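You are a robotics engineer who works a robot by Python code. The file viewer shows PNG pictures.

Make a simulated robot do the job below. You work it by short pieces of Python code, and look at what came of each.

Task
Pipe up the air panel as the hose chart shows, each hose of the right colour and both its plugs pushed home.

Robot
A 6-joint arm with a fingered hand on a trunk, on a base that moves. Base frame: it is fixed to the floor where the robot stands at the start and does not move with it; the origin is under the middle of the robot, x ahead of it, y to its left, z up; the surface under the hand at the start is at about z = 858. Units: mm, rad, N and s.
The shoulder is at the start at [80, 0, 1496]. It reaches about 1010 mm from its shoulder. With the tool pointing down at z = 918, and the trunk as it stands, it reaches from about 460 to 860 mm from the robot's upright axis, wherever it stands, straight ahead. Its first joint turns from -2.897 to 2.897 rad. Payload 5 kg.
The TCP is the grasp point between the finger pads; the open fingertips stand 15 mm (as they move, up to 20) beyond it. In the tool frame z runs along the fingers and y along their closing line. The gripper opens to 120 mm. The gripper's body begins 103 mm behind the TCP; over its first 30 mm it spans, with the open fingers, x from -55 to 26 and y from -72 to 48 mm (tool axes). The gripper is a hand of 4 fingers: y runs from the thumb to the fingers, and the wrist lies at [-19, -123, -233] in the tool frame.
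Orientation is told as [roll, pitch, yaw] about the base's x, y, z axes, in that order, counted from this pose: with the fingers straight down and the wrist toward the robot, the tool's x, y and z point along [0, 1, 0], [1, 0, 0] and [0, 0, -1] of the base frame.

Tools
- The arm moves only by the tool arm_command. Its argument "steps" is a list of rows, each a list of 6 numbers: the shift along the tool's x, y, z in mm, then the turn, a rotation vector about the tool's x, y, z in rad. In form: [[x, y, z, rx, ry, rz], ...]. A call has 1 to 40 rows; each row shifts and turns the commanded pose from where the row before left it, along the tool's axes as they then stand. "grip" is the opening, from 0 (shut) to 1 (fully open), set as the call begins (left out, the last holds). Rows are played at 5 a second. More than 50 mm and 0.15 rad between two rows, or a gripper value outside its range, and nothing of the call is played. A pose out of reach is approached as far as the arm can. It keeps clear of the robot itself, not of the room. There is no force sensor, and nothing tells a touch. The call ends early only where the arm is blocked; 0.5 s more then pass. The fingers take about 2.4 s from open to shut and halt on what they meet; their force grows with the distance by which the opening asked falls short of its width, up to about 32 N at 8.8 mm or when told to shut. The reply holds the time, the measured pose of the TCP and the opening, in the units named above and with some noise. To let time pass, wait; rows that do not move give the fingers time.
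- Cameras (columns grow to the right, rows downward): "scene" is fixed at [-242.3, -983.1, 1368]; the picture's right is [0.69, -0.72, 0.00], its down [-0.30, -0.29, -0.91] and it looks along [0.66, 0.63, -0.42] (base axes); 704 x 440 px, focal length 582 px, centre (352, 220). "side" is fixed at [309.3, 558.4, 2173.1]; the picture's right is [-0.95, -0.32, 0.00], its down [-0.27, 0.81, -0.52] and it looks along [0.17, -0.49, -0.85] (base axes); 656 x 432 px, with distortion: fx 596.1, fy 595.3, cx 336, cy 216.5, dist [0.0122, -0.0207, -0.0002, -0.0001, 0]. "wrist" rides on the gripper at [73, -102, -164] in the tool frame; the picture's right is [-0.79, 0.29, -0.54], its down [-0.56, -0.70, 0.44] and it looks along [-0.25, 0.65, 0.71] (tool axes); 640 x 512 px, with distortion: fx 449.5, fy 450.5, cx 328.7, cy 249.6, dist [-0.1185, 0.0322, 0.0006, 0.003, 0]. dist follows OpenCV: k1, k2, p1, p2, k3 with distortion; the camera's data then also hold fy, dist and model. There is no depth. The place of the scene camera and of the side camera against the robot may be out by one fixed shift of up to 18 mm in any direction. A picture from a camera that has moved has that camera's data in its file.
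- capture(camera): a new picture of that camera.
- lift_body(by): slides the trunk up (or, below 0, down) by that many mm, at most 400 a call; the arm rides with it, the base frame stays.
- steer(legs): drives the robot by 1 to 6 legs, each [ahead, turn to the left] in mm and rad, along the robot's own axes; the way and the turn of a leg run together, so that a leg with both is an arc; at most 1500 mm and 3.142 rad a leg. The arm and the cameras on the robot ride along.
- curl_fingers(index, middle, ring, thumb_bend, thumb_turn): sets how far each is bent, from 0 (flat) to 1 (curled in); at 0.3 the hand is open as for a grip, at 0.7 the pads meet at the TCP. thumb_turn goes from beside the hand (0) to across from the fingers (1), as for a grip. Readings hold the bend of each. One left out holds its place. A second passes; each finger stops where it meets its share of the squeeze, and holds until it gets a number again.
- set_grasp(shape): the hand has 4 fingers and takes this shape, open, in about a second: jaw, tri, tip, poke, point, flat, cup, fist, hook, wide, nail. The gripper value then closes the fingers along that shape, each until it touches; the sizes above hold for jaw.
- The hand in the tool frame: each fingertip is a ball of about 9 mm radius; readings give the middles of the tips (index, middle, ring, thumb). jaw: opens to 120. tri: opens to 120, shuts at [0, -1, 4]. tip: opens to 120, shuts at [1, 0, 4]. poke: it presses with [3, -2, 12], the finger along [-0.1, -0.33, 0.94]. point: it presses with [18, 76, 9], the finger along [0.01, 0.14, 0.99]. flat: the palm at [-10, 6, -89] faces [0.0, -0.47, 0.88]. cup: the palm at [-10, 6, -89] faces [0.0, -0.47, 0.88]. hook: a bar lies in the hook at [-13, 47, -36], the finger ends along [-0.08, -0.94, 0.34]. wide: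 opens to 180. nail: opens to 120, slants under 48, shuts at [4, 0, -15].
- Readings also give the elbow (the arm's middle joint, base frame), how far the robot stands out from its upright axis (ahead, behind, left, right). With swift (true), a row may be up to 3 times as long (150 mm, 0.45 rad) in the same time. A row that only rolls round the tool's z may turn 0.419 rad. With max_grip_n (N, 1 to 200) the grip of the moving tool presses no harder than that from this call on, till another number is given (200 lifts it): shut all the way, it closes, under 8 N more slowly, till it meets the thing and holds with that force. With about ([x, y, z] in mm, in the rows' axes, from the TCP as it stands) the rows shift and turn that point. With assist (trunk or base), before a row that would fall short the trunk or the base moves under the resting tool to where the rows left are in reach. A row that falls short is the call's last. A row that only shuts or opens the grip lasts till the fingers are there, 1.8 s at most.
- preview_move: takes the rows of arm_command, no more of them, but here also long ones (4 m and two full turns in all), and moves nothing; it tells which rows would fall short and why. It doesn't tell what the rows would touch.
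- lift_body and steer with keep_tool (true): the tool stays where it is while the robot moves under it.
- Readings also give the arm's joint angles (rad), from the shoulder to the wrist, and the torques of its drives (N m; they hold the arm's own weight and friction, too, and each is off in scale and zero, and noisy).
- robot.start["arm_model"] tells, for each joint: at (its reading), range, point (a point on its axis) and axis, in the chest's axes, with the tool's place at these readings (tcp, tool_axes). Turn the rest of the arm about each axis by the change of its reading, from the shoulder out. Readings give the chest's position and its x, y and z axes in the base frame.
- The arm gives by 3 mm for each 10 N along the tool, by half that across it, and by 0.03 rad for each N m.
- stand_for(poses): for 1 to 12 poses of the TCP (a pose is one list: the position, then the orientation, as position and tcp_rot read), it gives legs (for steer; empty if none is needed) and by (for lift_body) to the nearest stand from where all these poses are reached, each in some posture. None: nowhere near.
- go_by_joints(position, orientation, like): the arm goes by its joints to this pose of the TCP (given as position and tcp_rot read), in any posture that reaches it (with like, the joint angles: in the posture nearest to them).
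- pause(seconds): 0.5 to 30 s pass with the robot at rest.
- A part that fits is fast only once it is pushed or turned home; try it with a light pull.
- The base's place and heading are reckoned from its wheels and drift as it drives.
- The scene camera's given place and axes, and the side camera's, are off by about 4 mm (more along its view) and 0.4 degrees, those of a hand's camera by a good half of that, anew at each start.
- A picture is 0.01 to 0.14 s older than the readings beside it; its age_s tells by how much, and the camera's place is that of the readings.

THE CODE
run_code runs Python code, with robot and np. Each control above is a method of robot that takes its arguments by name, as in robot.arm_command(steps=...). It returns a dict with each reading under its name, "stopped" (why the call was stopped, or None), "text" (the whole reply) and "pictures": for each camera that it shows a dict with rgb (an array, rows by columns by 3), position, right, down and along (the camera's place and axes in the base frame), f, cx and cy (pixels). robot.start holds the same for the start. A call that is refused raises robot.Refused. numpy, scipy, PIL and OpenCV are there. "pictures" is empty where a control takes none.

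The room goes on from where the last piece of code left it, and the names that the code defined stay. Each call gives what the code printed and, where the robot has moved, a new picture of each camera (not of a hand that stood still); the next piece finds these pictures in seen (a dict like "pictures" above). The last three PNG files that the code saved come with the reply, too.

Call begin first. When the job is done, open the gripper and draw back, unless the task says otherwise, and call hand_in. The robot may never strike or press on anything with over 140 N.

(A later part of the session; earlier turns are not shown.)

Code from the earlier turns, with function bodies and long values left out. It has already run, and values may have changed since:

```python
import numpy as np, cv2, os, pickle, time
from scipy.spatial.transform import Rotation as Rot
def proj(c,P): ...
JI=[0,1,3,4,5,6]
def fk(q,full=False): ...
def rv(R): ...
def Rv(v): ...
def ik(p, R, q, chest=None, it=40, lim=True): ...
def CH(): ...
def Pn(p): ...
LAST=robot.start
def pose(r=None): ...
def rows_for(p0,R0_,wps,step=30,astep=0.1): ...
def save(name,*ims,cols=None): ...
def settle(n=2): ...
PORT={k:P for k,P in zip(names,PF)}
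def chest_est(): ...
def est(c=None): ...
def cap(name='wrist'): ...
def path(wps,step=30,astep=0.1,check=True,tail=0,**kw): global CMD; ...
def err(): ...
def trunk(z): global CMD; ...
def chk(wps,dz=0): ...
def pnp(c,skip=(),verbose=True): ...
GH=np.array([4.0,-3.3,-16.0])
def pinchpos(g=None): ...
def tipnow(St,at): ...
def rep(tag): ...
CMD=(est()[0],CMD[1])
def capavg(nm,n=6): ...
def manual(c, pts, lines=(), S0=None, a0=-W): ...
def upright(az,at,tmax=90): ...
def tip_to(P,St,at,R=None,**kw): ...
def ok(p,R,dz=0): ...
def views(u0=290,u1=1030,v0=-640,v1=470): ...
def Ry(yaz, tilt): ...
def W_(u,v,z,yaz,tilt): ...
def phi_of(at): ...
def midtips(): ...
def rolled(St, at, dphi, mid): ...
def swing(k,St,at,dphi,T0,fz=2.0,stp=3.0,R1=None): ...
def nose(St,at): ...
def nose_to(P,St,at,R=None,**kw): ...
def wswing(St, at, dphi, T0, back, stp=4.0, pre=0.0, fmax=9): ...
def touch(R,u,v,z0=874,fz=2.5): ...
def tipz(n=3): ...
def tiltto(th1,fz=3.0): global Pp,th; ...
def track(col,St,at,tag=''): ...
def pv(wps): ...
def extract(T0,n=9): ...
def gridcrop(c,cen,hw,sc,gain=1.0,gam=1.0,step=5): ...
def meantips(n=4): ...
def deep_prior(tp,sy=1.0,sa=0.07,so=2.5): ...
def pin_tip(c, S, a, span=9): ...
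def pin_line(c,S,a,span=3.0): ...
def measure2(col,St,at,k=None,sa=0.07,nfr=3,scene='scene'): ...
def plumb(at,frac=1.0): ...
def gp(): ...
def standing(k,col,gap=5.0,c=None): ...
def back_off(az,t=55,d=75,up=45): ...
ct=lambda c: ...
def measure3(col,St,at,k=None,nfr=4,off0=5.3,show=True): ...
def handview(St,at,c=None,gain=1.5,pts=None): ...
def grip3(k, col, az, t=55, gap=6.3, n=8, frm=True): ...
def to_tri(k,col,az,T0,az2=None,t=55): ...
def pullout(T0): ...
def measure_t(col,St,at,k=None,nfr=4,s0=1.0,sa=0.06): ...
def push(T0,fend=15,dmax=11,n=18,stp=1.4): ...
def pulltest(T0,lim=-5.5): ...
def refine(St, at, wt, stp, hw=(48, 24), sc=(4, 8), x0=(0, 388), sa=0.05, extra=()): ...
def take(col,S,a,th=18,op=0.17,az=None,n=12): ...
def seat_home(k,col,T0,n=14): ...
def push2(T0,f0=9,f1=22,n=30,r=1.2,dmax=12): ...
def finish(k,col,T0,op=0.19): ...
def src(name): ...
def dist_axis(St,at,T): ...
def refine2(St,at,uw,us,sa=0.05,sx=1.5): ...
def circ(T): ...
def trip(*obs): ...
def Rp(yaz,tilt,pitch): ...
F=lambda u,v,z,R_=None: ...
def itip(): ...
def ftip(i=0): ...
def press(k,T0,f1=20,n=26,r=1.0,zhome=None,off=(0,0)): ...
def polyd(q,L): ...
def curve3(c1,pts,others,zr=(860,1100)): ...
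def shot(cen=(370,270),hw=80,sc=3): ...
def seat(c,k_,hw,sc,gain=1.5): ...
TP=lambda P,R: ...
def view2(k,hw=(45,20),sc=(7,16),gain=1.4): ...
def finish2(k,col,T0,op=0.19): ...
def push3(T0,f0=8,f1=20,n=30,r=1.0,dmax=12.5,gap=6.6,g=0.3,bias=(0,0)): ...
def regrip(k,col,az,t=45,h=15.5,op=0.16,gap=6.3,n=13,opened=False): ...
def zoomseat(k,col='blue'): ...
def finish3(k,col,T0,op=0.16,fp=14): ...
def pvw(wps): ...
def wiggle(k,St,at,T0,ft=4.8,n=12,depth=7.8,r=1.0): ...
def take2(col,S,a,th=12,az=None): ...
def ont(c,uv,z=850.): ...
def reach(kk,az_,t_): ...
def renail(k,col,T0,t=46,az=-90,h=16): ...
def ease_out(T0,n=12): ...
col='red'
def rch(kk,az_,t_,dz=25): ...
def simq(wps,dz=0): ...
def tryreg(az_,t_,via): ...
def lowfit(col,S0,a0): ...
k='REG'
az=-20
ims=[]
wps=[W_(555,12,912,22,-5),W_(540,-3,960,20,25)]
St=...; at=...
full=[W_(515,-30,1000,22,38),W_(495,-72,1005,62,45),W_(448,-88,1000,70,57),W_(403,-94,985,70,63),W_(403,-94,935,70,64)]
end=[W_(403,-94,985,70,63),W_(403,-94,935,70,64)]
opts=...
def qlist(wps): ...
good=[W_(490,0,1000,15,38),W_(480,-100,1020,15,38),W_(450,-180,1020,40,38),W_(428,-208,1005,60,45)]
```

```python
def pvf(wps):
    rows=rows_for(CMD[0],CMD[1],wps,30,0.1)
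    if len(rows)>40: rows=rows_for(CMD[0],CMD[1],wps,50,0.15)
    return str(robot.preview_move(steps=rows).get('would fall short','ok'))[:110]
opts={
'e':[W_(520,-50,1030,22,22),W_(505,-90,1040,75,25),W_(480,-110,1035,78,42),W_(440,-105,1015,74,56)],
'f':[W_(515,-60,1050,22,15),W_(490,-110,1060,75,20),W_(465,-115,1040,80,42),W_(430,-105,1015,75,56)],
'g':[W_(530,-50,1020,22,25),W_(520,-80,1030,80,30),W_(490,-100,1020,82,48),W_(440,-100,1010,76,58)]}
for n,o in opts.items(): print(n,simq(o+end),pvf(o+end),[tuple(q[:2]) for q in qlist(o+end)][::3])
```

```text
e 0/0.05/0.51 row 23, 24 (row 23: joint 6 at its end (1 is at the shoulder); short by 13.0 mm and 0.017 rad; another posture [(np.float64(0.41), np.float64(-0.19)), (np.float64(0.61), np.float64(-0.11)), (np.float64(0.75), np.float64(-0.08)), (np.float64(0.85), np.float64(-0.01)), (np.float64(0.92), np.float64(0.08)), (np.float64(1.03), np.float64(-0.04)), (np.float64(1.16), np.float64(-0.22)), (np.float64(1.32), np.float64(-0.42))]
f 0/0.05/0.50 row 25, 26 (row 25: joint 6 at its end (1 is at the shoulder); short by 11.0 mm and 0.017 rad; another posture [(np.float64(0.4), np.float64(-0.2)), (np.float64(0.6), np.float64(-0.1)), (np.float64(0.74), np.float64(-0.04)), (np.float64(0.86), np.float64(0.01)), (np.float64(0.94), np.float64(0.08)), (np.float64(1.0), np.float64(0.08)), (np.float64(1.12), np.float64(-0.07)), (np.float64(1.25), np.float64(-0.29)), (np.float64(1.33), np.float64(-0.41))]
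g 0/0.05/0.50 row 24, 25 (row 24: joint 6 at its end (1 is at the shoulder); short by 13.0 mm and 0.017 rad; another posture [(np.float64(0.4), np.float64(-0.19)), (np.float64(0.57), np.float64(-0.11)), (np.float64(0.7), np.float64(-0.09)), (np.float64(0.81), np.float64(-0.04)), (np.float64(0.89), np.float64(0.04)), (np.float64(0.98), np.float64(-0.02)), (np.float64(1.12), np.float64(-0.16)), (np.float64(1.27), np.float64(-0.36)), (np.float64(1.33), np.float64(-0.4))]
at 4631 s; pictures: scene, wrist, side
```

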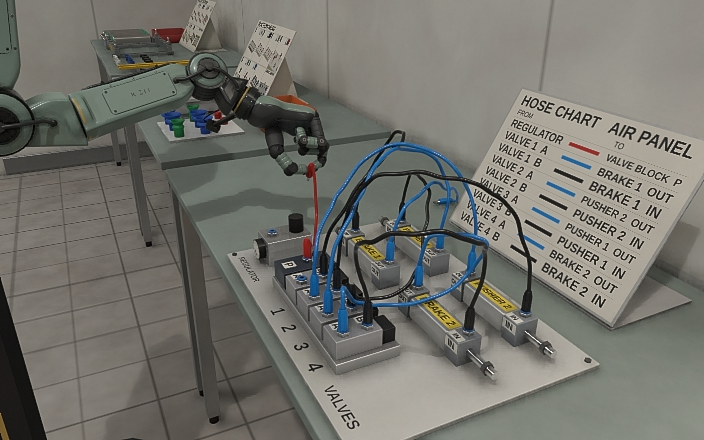

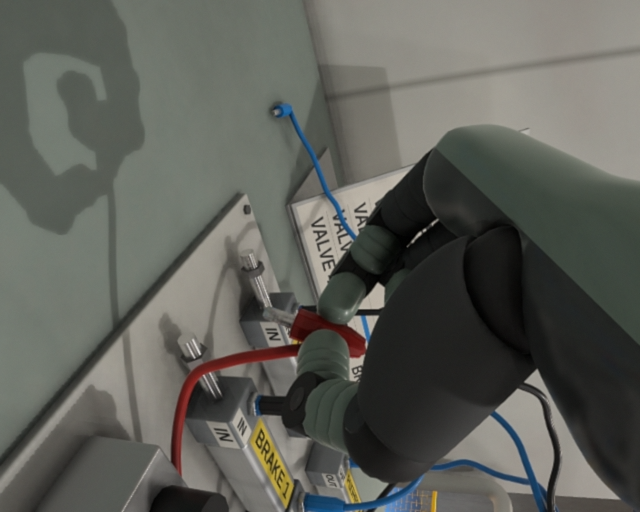

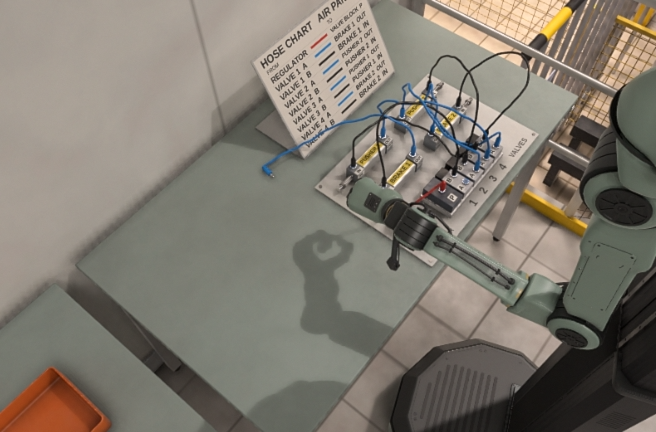

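```python
o=opts['e']
for dz in (30,60,100):
    for az_,t_ in ((-15,66),(-20,66),(-20,70),(-25,70),(-30,68),(-30,72),(-10,68)):
        e_=[W_(403,-94,975+dz,az_+90,t_),W_(403,-94,928+dz,az_+90,t_)]
        print(dz,az_,t_,simq(o+e_),pvf(o+e_)[:75])
```

```text
30 -15 66 0/0.04/0.51 row 23, 24 (row 23: joint 6 at its end (1 is at the shoulder); short by 25.
30 -20 66 0/0.06/0.51 row 23, 24 (row 23: joint 6 at its end (1 is at the shoulder); short by 23.
30 -20 70 14/0.00/0.51 row 23, 24, 25 (row 23: joint 6 at its end (1 is at the shoulder); short by
30 -25 70 11/0.00/0.51 row 23, 24, 25 (row 23: joint 6 at its end (1 is at the shoulder); short by
30 -30 68 0/0.04/0.51 row 24, 25, 26 (row 24: joint 6 at its end (1 is at the shoulder); short by
30 -30 72 26/0.00/0.51 row 24, 25, 26 (row 24: joint 6 at its end (1 is at the shoulder); short by
30 -10 68 8/0.00/0.51 row 23, 24, 25 (row 23: joint 6 at its end (1 is at the shoulder); short by
60 -15 66 0/0.12/0.51 row 24 (row 24: joint 6 at its end (1 is at the shoulder); short by 21.0 mm
60 -20 66 0/0.14/0.51 row 24 (row 24: joint 6 at its end (1 is at the shoulder); short by 13.0 mm
60 -20 70 0/0.04/0.51 row 23, 24, 25 (row 23: joint 6 at its end (1 is at the shoulder); short by
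60 -25 70 0/0.05/0.51 row 23, 24, 25 (row 23: joint 6 at its end (1 is at the shoulder); short by
60 -30 68 0/0.13/0.51 row 25, 26 (row 25: joint 6 at its end (1 is at the shoulder); short by 12.
60 -30 72 0/0.01/0.51 row 24, 25, 26 (row 24: joint 6 at its end (1 is at the shoulder); short by
60 -10 68 0/0.05/0.51 row 24, 25 (row 24: joint 6 at its end (1 is at the shoulder); short by 23.
100 -15 66 0/0.23/0.51 ok
100 -20 66 0/0.25/0.51 ok
100 -20 70 0/0.15/0.51 row 25 (row 25: joint 6 at its end (1 is at the shoulder); short by 22.0 mm
100 -25 70 0/0.16/0.51 row 25 (row 25: joint 6 at its end (1 is at the shoulder); short by 21.0 mm
100 -30 68 0/0.25/0.51 ok
100 -30 72 0/0.13/0.51 row 25, 26 (row 25: joint 6 at its end (1 is at the shoulder); short by 21.
100 -10 68 0/0.16/0.51 ok
at 4631 s; pictures: scene, wrist, side
```

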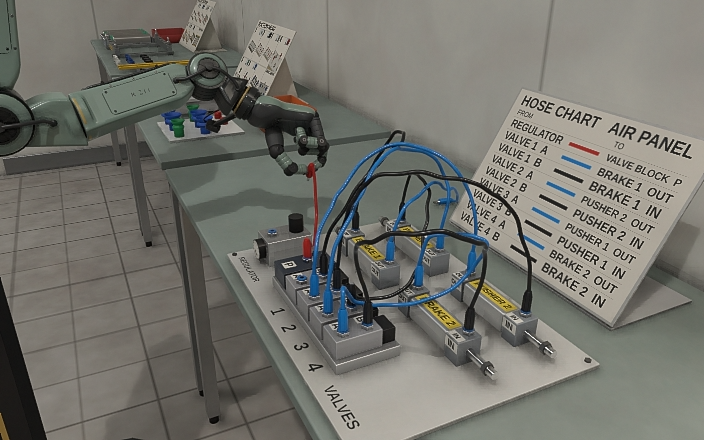

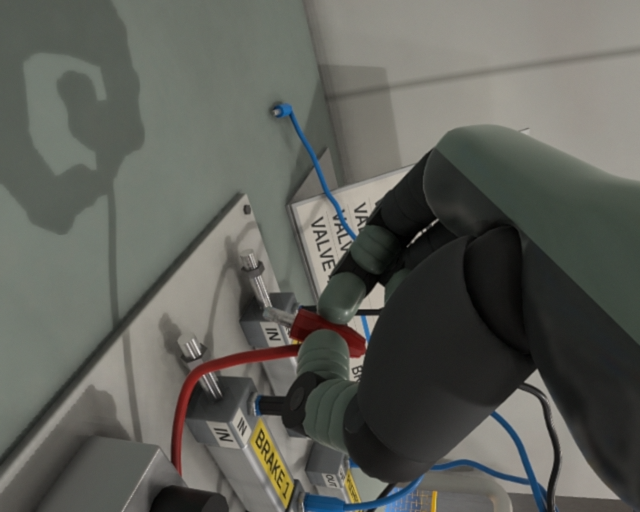

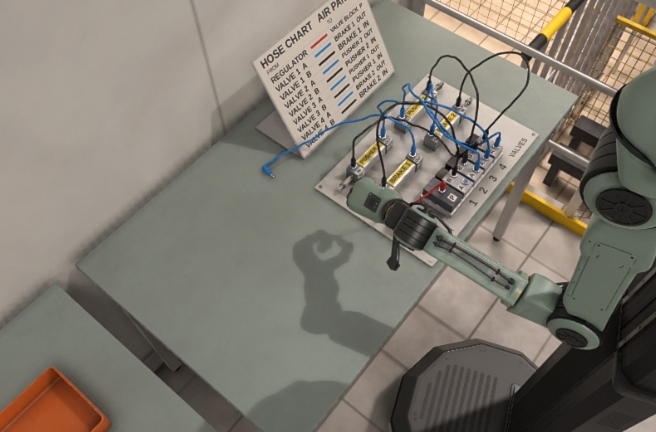

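```python
p,R=est(); print(Pn(p),Pn(CMD[0]),Pn(pinchpos(GH)),np.degrees(Rot.from_matrix(R@CMD[1].T).as_rotvec()).round(1))
def yt(R): 
    y=Pn(R[:,1]); z=Pn(R[:,2]); return round(np.degrees(np.arctan2(y[1],y[0])),1),round(np.degrees(np.arccos(-z[2])),1),round(np.degrees(np.arcsin(y[2])),1)
print(yt(R),yt(CMD[1])); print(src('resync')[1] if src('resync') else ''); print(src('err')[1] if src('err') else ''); print(LAST['text'][:900])
```

```text
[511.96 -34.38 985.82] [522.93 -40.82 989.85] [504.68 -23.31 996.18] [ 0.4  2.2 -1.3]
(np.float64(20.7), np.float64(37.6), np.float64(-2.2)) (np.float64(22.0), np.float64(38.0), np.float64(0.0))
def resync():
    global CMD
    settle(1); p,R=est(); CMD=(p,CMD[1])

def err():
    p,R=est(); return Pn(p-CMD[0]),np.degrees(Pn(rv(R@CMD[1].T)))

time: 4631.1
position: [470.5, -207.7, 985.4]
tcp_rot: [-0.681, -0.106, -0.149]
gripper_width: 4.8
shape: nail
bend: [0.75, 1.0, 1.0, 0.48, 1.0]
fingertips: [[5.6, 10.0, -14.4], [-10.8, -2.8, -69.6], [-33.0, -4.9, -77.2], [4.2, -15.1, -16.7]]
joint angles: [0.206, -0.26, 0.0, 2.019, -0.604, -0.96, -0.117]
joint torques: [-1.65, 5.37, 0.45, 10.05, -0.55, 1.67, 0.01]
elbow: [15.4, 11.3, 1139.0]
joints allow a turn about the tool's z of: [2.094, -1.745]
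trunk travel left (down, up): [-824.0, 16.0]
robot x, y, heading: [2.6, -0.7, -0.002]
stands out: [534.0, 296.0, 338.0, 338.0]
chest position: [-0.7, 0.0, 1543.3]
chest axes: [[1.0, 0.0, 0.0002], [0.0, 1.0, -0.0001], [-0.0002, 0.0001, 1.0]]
at 4631 s; pictures: none, as the robot has not moved
```

```python
settle(2); p,R=est(); print(Pn(p),Pn(CMD[0]),err(),yt(R)); print(LAST['text'][:900])
```

```text
[511.82 -35.51 986.52] [522.93 -40.82 989.85] (array([-11.11,   5.31,  -3.33]), array([-0.44,  2.2 , -1.41])) (np.float64(20.6), np.float64(37.7), np.float64(-2.2))
time: 4631.6
position: [467.7, -208.5, 986.2]
tcp_rot: [-0.683, -0.104, -0.15]
gripper_width: 4.8
shape: nail
bend: [0.75, 1.0, 1.0, 0.48, 1.0]
fingertips: [[5.6, 10.0, -14.4], [-10.8, -2.8, -69.6], [-33.0, -4.9, -77.2], [4.2, -15.1, -16.7]]
joint angles: [0.209, -0.258, 0.0, 2.019, -0.602, -0.96, -0.12]
joint torques: [-0.42, 3.95, 0.51, 10.17, -0.33, 1.71, 0.05]
elbow: [14.1, 13.5, 1139.2]
joints allow a turn about the tool's z of: [2.094, -1.745]
trunk travel left (down, up): [-824.0, 16.0]
robot x, y, heading: [2.6, -0.7, -0.002]
stands out: [534.0, 296.0, 338.0, 338.0]
chest position: [-0.5, -0.1, 1543.3]
chest axes: [[1.0, 0.0, 0.0001], [0.0, 1.0, 0.0], [-0.0001, 0.0, 1.0]]
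at 4632 s; pictures: scene, wrist, side
```

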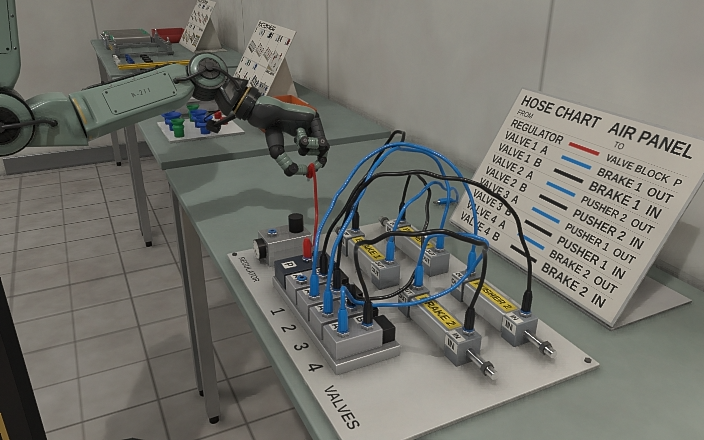

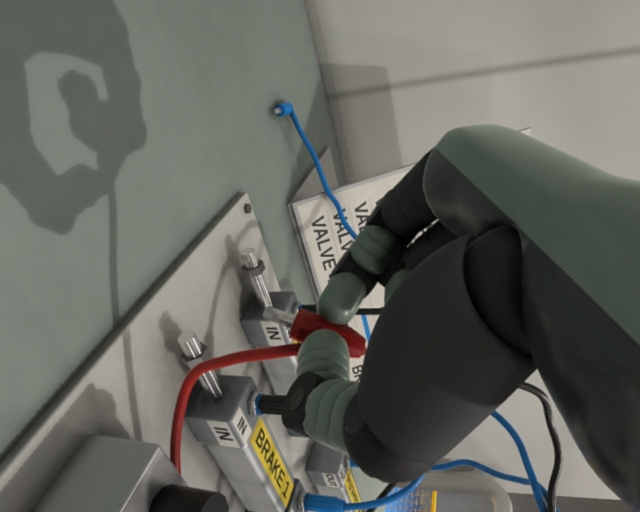

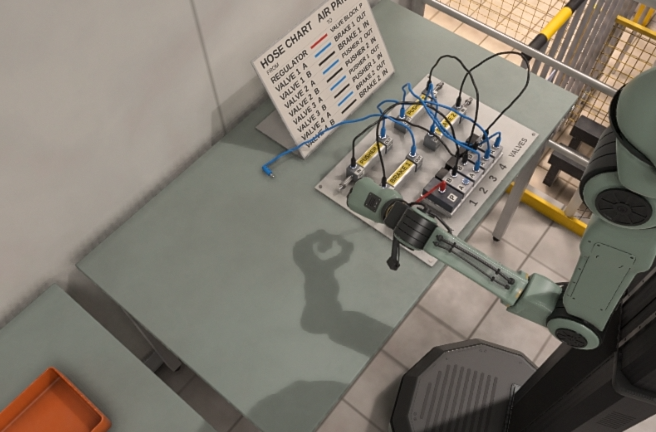

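```python
def fullsync(n=4):
    global CMD
    ps=[];Rs=[]
    for i in range(n):
        settle(1); p,R=est(); ps.append(p); Rs.append(R)
    CMD=(np.mean(ps,0),Rot.from_matrix(Rs).mean().as_matrix())
fullsync(); print(err())
o=opts['e']
for dz in (0,15,30):
    for az_,t_ in ((-20,64),(-20,66),(-20,68),(-25,68),(-30,68),(-30,70)):
        e_=[W_(403,-94,975+dz,az_+90,t_),W_(403,-94,928+dz,az_+90,t_)]
        print(dz,az_,t_,simq(o+e_),pvf(o+e_)[:75])
```

```text
(array([0.01, 0.  , 0.02]), array([0., 0., 0.]))
0 -20 64 0/0.03/0.47 row 22, 23, 24 (row 22: joint 6 at its end (1 is at the shoulder); short by
0 -20 66 8/0.00/0.47 row 22, 23, 24 (row 22: joint 6 at its end (1 is at the shoulder); short by
0 -20 68 24/0.00/0.47 row 23, 24, 25 (row 23: joint 6 at its end (1 is at the shoulder); short by
0 -25 68 20/0.00/0.47 row 23, 24, 25 (row 23: joint 6 at its end (1 is at the shoulder); short by
0 -30 68 16/0.00/0.47 row 23, 24, 25, 26 (row 23: joint 6 at its end (1 is at the shoulder); shor
0 -30 70 35/0.00/0.47 row 23, 24, 25, 26 (row 23: joint 6 at its end (1 is at the shoulder); shor
15 -20 64 0/0.07/0.47 row 23, 24 (row 23: joint 6 at its end (1 is at the shoulder); short by 25.
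15 -20 66 0/0.02/0.47 row 22, 23, 24 (row 22: joint 6 at its end (1 is at the shoulder); short by
15 -20 68 11/0.00/0.47 row 23, 24, 25 (row 23: joint 6 at its end (1 is at the shoulder); short by
15 -25 68 6/0.00/0.47 row 23, 24, 25 (row 23: joint 6 at its end (1 is at the shoulder); short by
15 -30 68 1/0.00/0.47 row 24, 25, 26 (row 24: joint 6 at its end (1 is at the shoulder); short by
15 -30 70 21/0.00/0.47 row 23, 24, 25, 26 (row 23: joint 6 at its end (1 is at the shoulder); shor
30 -20 64 0/0.11/0.47 row 23, 24 (row 23: joint 6 at its end (1 is at the shoulder); short by 13.
30 -20 66 0/0.06/0.47 row 22, 23, 24 (row 22: joint 6 at its end (1 is at the shoulder); short by
30 -20 68 0/0.01/0.47 row 23, 24, 25 (row 23: joint 6 at its end (1 is at the shoulder); short by
30 -25 68 0/0.02/0.47 row 23, 24, 25 (row 23: joint 6 at its end (1 is at the shoulder); short by
30 -30 68 0/0.04/0.47 row 24, 25, 26 (row 24: joint 6 at its end (1 is at the shoulder); short by
30 -30 70 7/0.00/0.47 row 24, 25, 26 (row 24: joint 6 at its end (1 is at the shoulder); short by
at 4633 s; pictures: scene, wrist, side
```

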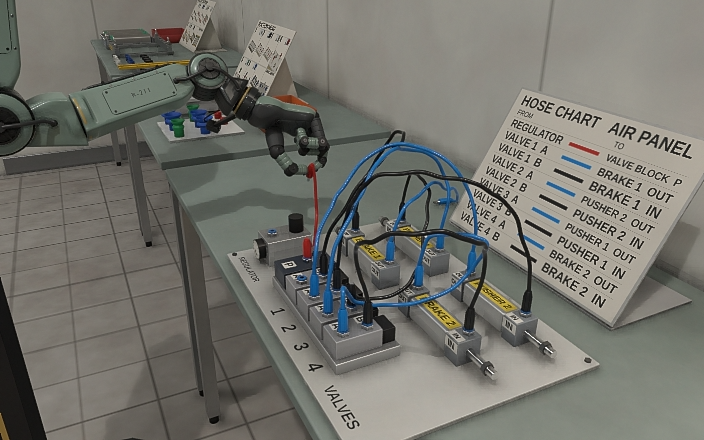

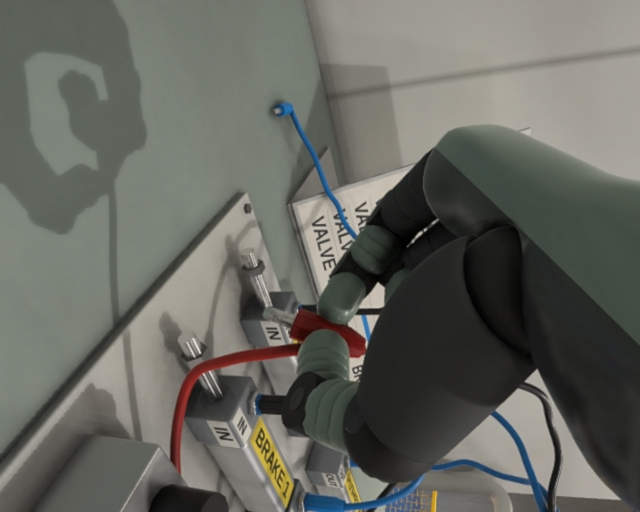

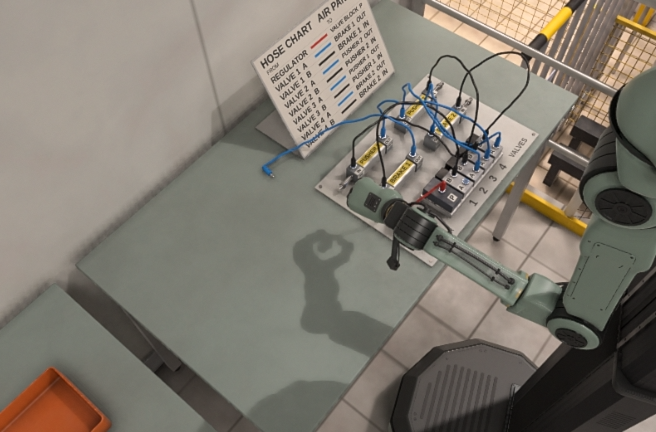

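```python
q=np.array(LAST['joint angles']); pf,Rf=fk(q); pf=pf+chest_est(); pt,Rt=pose()
print(Pn(pf),Pn(pt),np.degrees(rv(Rf@Rt.T)))
q2,e=ik(CMD[0],CMD[1],q,None); print(q,q2.round(3),e)
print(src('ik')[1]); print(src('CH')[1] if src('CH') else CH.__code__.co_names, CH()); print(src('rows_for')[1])
```

```text
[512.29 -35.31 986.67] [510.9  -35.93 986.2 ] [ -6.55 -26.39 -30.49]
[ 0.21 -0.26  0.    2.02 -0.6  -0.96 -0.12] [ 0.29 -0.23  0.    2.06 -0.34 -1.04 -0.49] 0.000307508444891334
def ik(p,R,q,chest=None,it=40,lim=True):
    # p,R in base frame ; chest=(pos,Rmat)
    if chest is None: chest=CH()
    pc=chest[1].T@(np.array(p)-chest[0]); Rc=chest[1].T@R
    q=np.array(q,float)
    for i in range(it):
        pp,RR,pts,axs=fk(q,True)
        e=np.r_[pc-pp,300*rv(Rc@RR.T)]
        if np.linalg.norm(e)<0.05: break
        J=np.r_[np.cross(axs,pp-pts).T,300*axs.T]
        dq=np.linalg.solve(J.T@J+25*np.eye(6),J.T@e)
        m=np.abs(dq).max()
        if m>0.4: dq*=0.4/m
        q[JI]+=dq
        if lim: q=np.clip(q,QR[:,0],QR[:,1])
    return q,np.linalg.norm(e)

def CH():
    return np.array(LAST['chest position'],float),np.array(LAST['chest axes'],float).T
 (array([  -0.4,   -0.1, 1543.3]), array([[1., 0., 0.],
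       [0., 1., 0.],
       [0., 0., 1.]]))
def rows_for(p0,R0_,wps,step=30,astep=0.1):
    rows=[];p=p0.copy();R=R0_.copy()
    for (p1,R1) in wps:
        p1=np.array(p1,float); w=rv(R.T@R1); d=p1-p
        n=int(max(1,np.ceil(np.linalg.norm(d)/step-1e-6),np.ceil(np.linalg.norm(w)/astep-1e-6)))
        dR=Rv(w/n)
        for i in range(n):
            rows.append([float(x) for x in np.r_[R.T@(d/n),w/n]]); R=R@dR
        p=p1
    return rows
at 4633 s; pictures: none, as the robot has not moved
```

```python
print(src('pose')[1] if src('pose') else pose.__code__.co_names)
R0=np.array([[0,1,0],[1,0,0],[0,0,-1.]]).T
import types,dis
used={}
for n_,f_ in list(globals().items()):
    if isinstance(f_,types.FunctionType) and f_.__globals__ is globals():
        st=[f_.__code__]
        while st:
            co=st.pop(); st+=[x for x in co.co_consts if isinstance(x,types.CodeType)]
            for ins in dis.get_instructions(co):
                if ins.opname=='LOAD_GLOBAL' and ins.argval in globals() and not isinstance(globals()[ins.argval],(types.FunctionType,types.ModuleType,type)): used.setdefault(ins.argval,set()).add(n_)
print({a_:sorted(b_)[:4] for a_,b_ in used.items()})
q=np.array(LAST['joint angles']); pf,Rf=fk(q); pt,Rt=pose(); print(np.degrees(rv(Rf@Rt.T)))
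```

```text
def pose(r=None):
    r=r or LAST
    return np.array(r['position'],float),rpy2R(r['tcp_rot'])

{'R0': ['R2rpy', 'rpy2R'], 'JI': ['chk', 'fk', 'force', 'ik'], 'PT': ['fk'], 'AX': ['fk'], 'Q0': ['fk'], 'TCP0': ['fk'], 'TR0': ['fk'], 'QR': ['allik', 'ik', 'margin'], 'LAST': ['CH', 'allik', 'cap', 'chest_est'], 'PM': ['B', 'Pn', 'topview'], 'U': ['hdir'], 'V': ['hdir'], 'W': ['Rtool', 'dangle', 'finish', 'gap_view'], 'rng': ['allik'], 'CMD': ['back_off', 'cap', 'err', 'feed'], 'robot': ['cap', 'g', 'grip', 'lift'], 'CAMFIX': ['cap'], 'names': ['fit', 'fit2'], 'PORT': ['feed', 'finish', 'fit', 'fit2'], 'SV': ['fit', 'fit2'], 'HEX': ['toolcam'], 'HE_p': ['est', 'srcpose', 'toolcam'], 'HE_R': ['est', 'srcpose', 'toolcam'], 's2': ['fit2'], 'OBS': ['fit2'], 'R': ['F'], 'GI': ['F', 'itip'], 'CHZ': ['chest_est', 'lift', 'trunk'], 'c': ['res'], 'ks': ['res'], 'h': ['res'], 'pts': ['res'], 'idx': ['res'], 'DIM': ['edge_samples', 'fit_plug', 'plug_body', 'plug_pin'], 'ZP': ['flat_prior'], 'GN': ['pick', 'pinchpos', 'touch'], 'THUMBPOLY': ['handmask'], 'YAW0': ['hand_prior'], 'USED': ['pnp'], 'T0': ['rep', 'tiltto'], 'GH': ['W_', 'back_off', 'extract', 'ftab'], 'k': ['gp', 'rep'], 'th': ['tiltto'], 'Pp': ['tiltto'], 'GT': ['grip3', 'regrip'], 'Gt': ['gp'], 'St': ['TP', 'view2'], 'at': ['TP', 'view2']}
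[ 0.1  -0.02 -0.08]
at 4633 s; pictures: none, as the robot has not moved
```

```python
fullsync(); print(Pn(pinchpos(GH)),yt(CMD[1]))
St,at,im=track(col,St,at)
o=[W_(510,-55,1030,25,25),W_(495,-95,1040,72,30),W_(470,-110,1035,76,45),W_(435,-105,1015,72,57)]
for dz in (0,20):
    for az_,t_ in ((-20,64),(-20,66),(-20,68),(-25,68),(-30,68),(-30,70)):
        e_=[W_(403,-94,975+dz,az_+90,t_),W_(403,-94,928+dz,az_+90,t_)]
        print(dz,az_,t_,simq(o+e_),pvf(o+e_)[:75])
```

```text
[505.03 -23.42 996.03] (np.float64(11.3), np.float64(39.4), np.float64(6.0))
 t4634.0 n50 rms0.39 S [16.91 -2.75 -5.13] phi 14.6 yaw -2.8 grip 14.2 off [-1.78 -0.39  6.76] w 4.8
0 -20 64 0/0.03/0.21 ok
0 -20 66 8/0.00/0.21 ok
0 -20 68 24/0.00/0.22 row 23 (row 23: joint 6 at its end (1 is at the shoulder); short by 22.0 mm
0 -25 68 20/0.00/0.21 row 24 (row 24: joint 6 at its end (1 is at the shoulder); short by 13.0 mm
0 -30 68 16/0.00/0.21 row 24 (row 24: joint 6 at its end (1 is at the shoulder); short by 10.0 mm
0 -30 70 35/0.00/0.21 row 25 (row 25: joint 6 at its end (1 is at the shoulder); short by 25.0 mm
20 -20 64 0/0.08/0.21 ok
20 -20 66 0/0.03/0.21 ok
20 -20 68 7/0.00/0.21 ok
20 -25 68 2/0.00/0.21 ok
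20 -30 68 0/0.01/0.21 ok
20 -30 70 16/0.00/0.21 row 25 (row 25: joint 6 at its end (1 is at the shoulder); short by 10.0 mm
at 4634 s; pictures: scene, wrist, side
```

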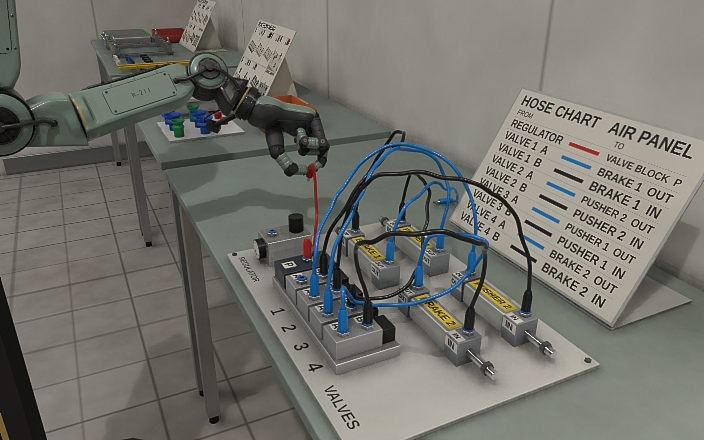

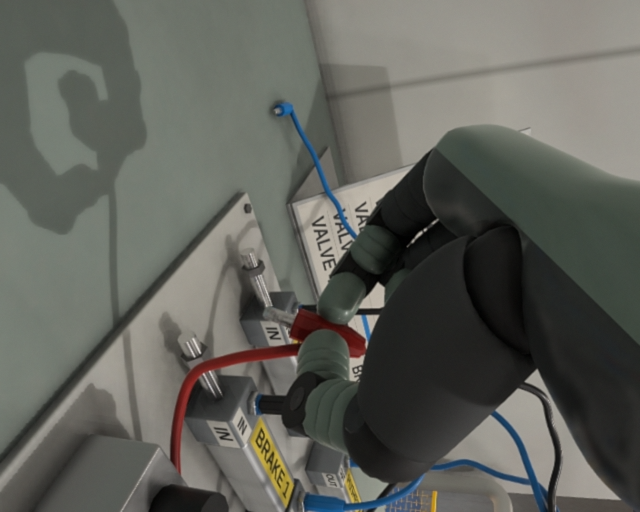

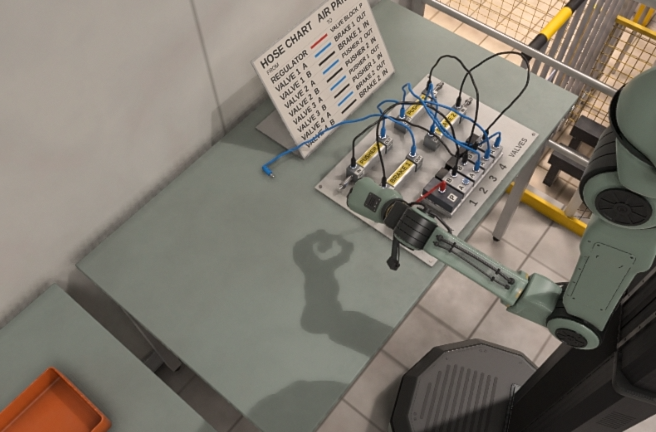

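```python
o2=[W_(510,-60,1020,22,38),W_(495,-95,1030,68,44),W_(460,-105,1030,72,55)]
print(pvf(o2))
for dz in (60,100,150,200):
    for az_,t_ in ((-20,70),(-20,73),(-20,76),(-30,72),(-30,75),(-10,73)):
        e_=[W_(415,-94,1000+dz,az_+90,t_-5),W_(403,-94,965+dz,az_+90,t_),W_(403,-94,928+dz,az_+90,t_)]
        print(dz,az_,t_,simq(o2+e_),pvf(o2+e_)[:85])
```

```text
ok
60 -20 70 0/0.04/0.19 ok
60 -20 73 13/0.00/0.19 row 22 (row 22: joint 6 at its end (1 is at the shoulder); short by 9.0 mm and 0.0 ra
60 -20 76 36/0.00/0.19 row 21, 22 (row 21: joint 6 at its end (1 is at the shoulder); short by 19.0 mm and 0
60 -30 72 0/0.00/0.19 ok
60 -30 75 28/0.00/0.19 row 23 (row 23: joint 6 at its end (1 is at the shoulder); short by 20.0 mm and 0.017
60 -10 73 18/0.00/0.19 row 22 (row 22: joint 6 at its end (1 is at the shoulder); short by 16.0 mm and 0.0 r
100 -20 70 0/0.15/0.19 ok
100 -20 73 0/0.07/0.19 ok
100 -20 76 3/0.00/0.19 ok
100 -30 72 0/0.13/0.19 ok
100 -30 75 0/0.03/0.19 ok
100 -10 73 0/0.05/0.19 ok
150 -20 70 0/0.17/0.19 ok
150 -20 73 0/0.19/0.19 ok
150 -20 76 0/0.13/0.19 ok
150 -30 72 0/0.13/0.19 ok
150 -30 75 0/0.14/0.19 ok
150 -10 73 0/0.19/0.19 ok
200 -20 70 0/0.05/0.19 ok
200 -20 73 0/0.07/0.19 ok
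200 -20 76 0/0.08/0.19 ok
200 -30 72 0/0.00/0.19 ok
200 -30 75 0/0.02/0.19 ok
200 -10 73 0/0.15/0.19 ok
at 4634 s; pictures: scene, wrist, side
```

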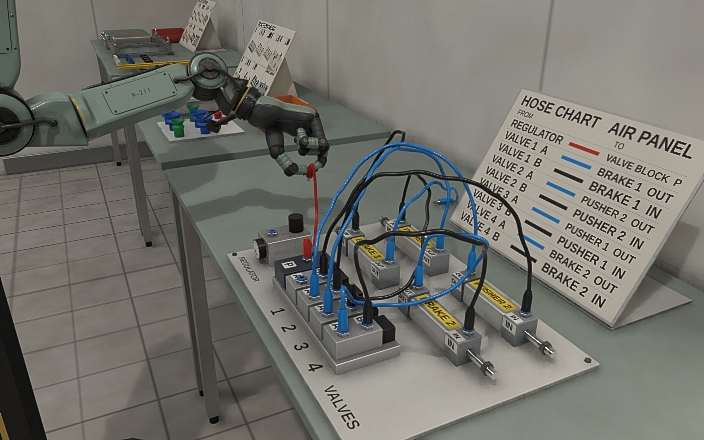

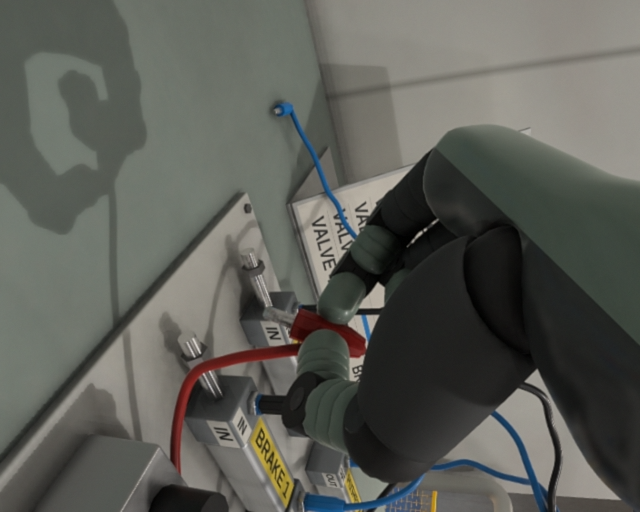

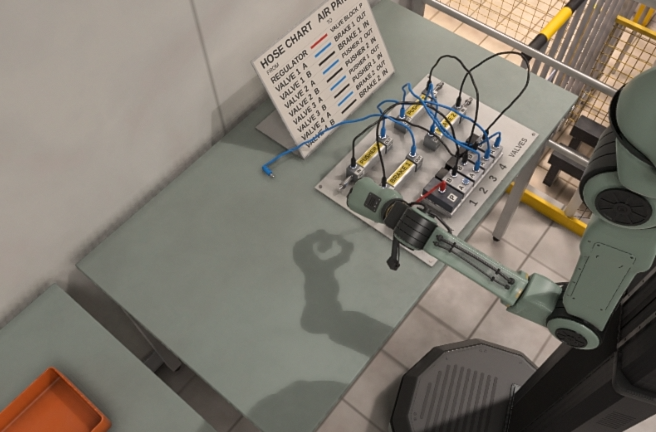

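```python
ims=[]
for w in o2:
    path([w],step=12,astep=0.07,tail=1); St,at,im=track(col,St,at); ims.append(im)
print(err()); cs=capavg('scene'); save('a',*ims); save('b',gridcrop(cs,(310,210),70,6))
```

```text
t4635.5 n47 rms0.41 S [17.03 -2.38 -4.19] phi 17.1 yaw -1.4 grip 14.8 off [-2.08 -0.37  6.72] w 4.8
 t4638.3 n50 rms0.49 S [17.08 -2.65 -4.29] phi 16.7 yaw -1.7 grip 15.1 off [-2.12 -0.39  7.03] w 4.4
 t4639.3 n44 rms0.54 S [17.22 -2.96 -7.14] phi 9.4 yaw -2.4 grip 13.8 off [-1.07 -0.58  6.28] w 4.4
(array([ 1.16,  0.1 , -0.85]), array([-0.02, -0.05, -0.06]))
at 4639 s; pictures: scene, wrist, side, a.png, b.png
```

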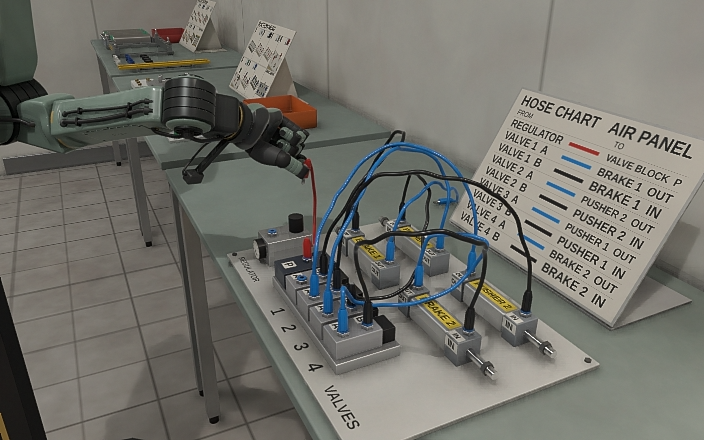

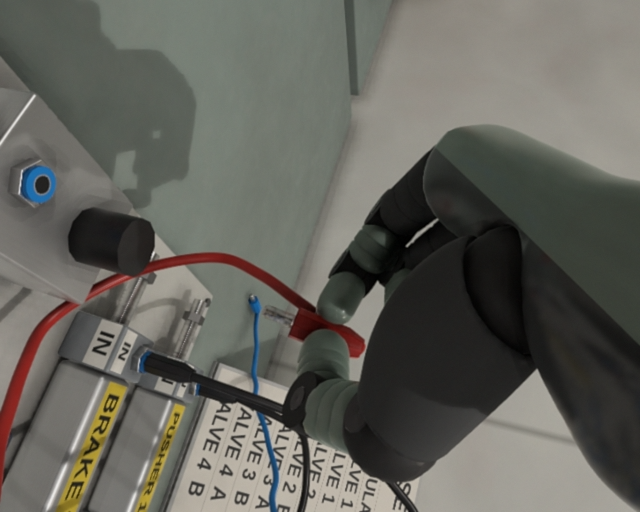

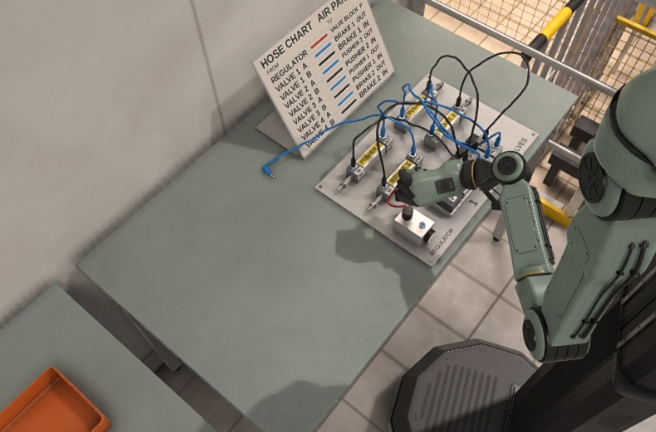

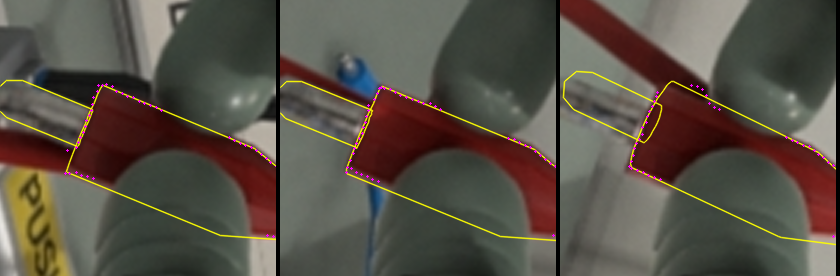

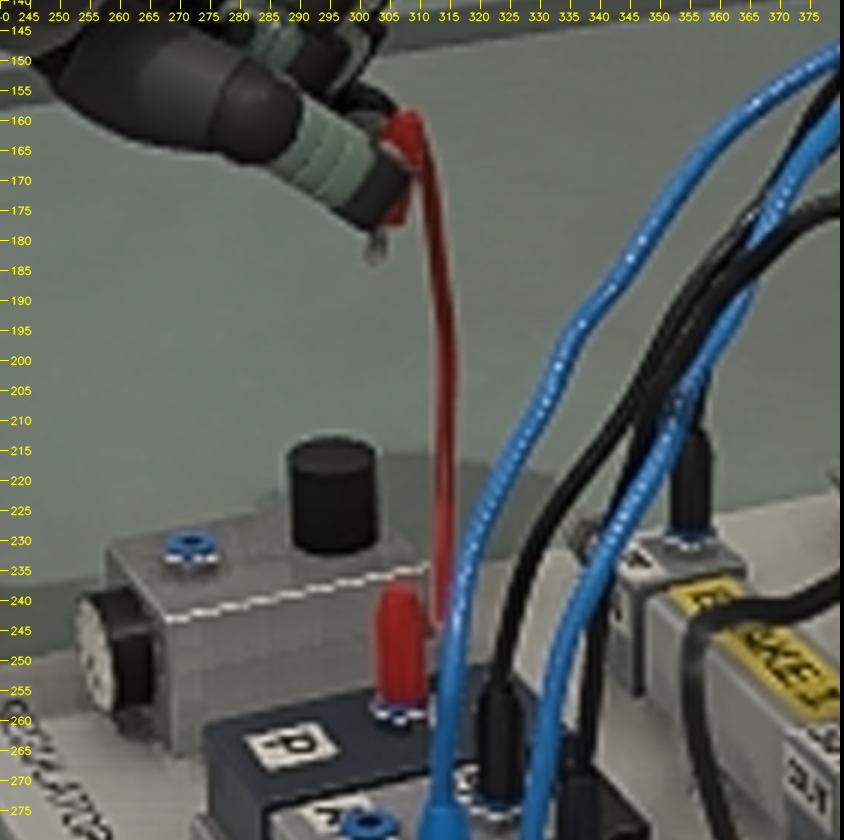

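```python
w=[W_(420,-98,1015,72,62)]; print(pvf(w)); path(w,step=8,astep=0.06,tail=1); St,at,im=track(col,St,at); ims=[im]
trunk(1400); print(LAST.get('stopped'),chest_est(),Pn(pinchpos(GH)),yt(CMD[1])); St,at,im=track(col,St,at); ims.append(im)
for az_,t_ in ((-20,72),(-20,76),(-20,79),(-20,82),(-30,79),(-10,79)):
    e_=[W_(403,-94,985,az_+90,t_),W_(403,-94,926,az_+90,t_)]
    print(az_,t_,simq(e_),pvf(e_)[:85])
save('a',*ims)
```

```text
ok
 t4640.9 n50 rms0.48 S [16.91 -2.75 -4.19] phi 16.4 yaw -2.0 grip 15.0 off [-2.15 -0.41  7.26] w 4.4
None [   0.     0.  1401.6] [ 420.73  -97.75 1015.38] (np.float64(71.6), np.float64(61.9), np.float64(-0.2))
 t4644.1 n50 rms0.49 S [16.91 -2.73 -4.11] phi 16.6 yaw -1.9 grip 15.0 off [-2.18 -0.42  7.29] w 4.4
-20 72 0/0.20/0.19 ok
-20 76 0/0.10/0.16 ok
-20 79 0/0.03/0.19 ok
-20 82 15/0.00/0.16 row 6 (row 6: joint 6 at its end (1 is at the shoulder); short by 11.0 mm and 0.0 rad
-30 79 0/0.02/0.15 ok
-10 79 0/0.03/0.15 ok
at 4644 s; pictures: scene, wrist, side, a.png
```

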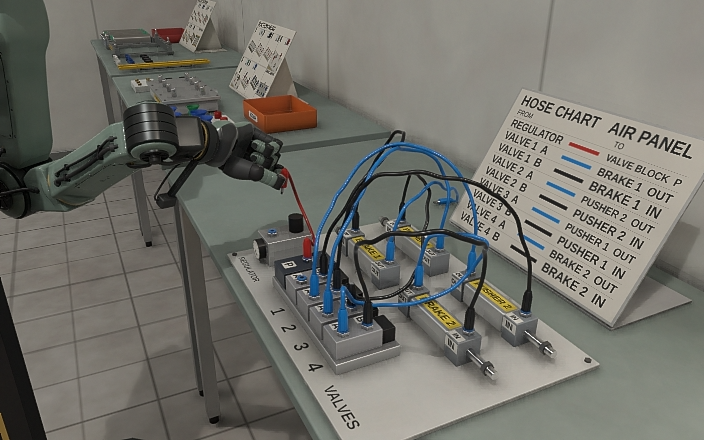

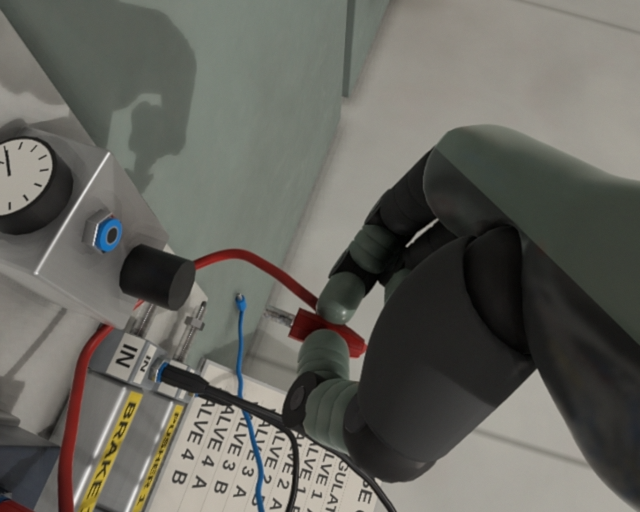

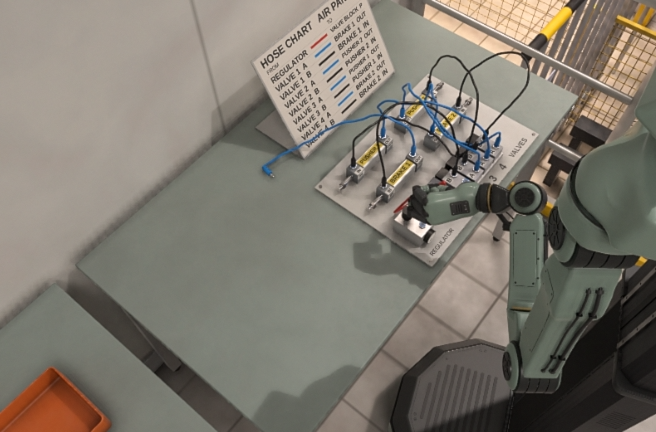

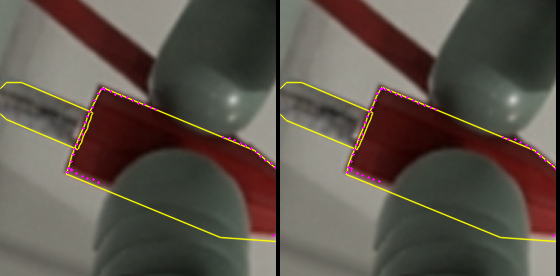

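```python
R=upright(az,at,78); wps=[TP(PORT[k]+[0,0,45],R),TP(PORT[k]+[0,0,14],R),TP(PORT[k]+[0,0,-11],R)]
print(simq(wps),pvf(wps)); path(wps[:1],step=8,astep=0.06,tail=2); St,at,im=track(col,St,at)
tip_to(PORT[k]+[0,0,14],St,at,R,step=6,tail=3)
cw=cap(); cs=capavg('scene'); p=est()[0]
print(Pn(tipnow(St,at)-PORT[k]), 'cam z',cw['position'][2])
ps=proj(cs,tipnow(St,at))[0]; print(ps,proj(cs,PORT[k]))
save('a',gridcrop(cw,(285,322),50,8),gridcrop(cs,tuple(np.round(ps-[0,6]).astype(int)),22,18))
```

```text
0/0.18/0.13 ok
 t4645.9 n50 rms0.55 S [16.93 -2.84 -4.37] phi 15.6 yaw -2.2 grip 14.8 off [-2.06 -0.46  7.32] w 4.4
[-1.42  0.17 13.48] cam z 929.525059444053
[270.76 223.89] [[271.93 230.53]]
at 4648 s; pictures: scene, wrist, side, a.png
```

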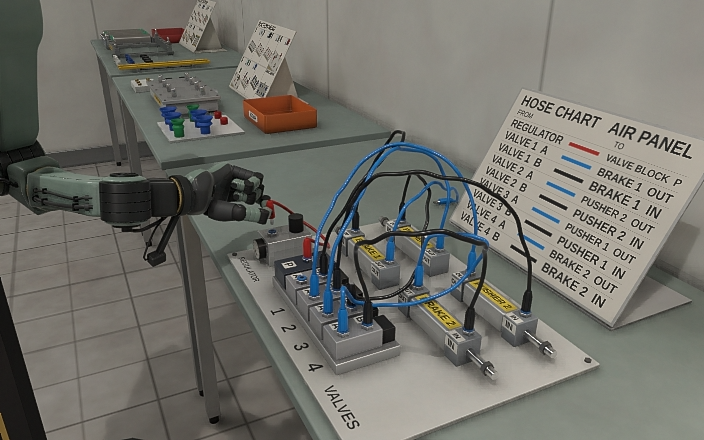

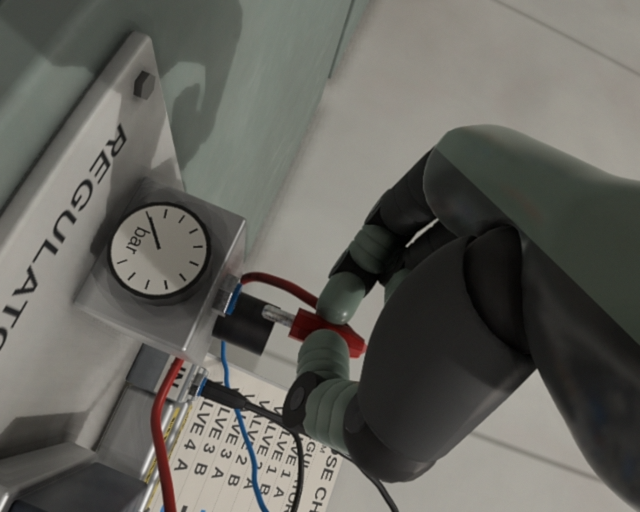

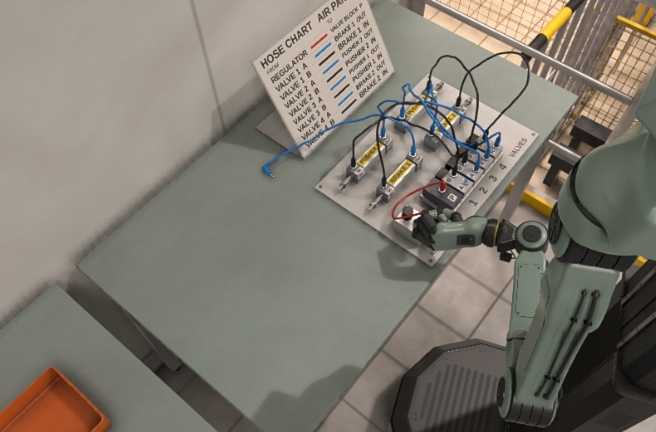

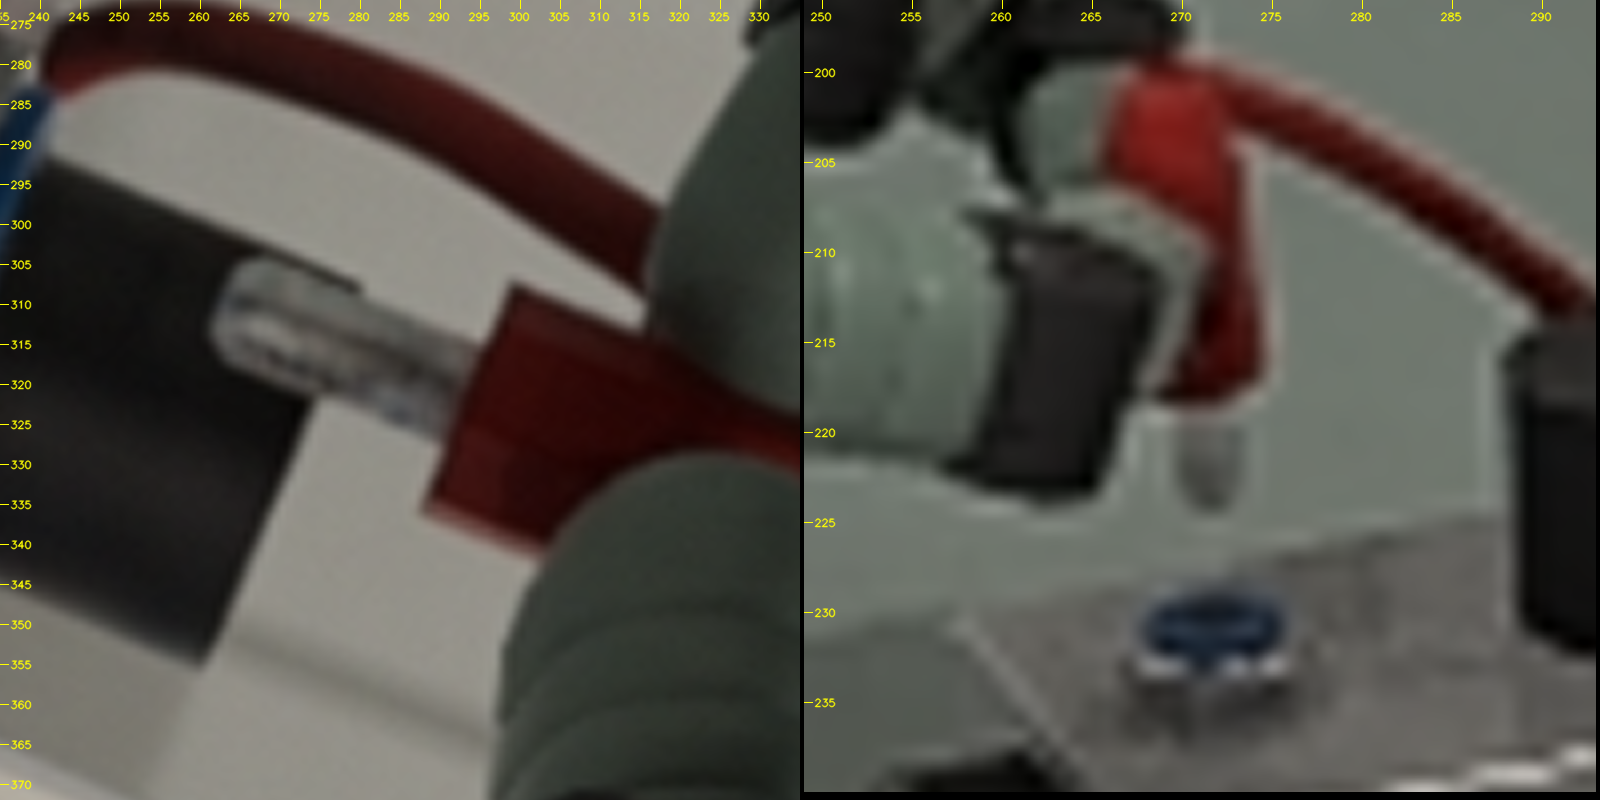

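```python
cwp=pnp(cw)
St,at,S,a=manual(cwp,[(cwp,15.2,(261.5,310)),(cs,15.2,(271.7,224.3)),(cwp,0,(293.3,321.7)),(cs,0,(271.1,217.2))],[(cs,(269.5,203))],S0=p)
print(Pn(a),Pn(tipnow(St,at)-PORT[k]))
tip_to(PORT[k]+[0,0,4],St,at,plumb(at,.7),step=5,astep=0.04,tail=2,check=False)
r=view2(k); save('a',*r) if isinstance(r,(list,tuple)) else save('a',r)
```

```text
pnp: none
res [-0.5 -0.2  0.1  0.   0.4  0.2 -0.1 -0.6  0. ]
manual S [16.9  -2.1  -3.33] phi 19.1 yaw -3.1 grip 15.5 off [-2.48  0.53  7.27] w 4.4
[ 0.04 -0.03 -1.  ] [ 0.52  0.04 13.27]
tip-port [ 0.06 -0.13  3.84] axis [ 0.01 -0.01 -1.  ]
at 4649 s; pictures: scene, wrist, side, a.png
```

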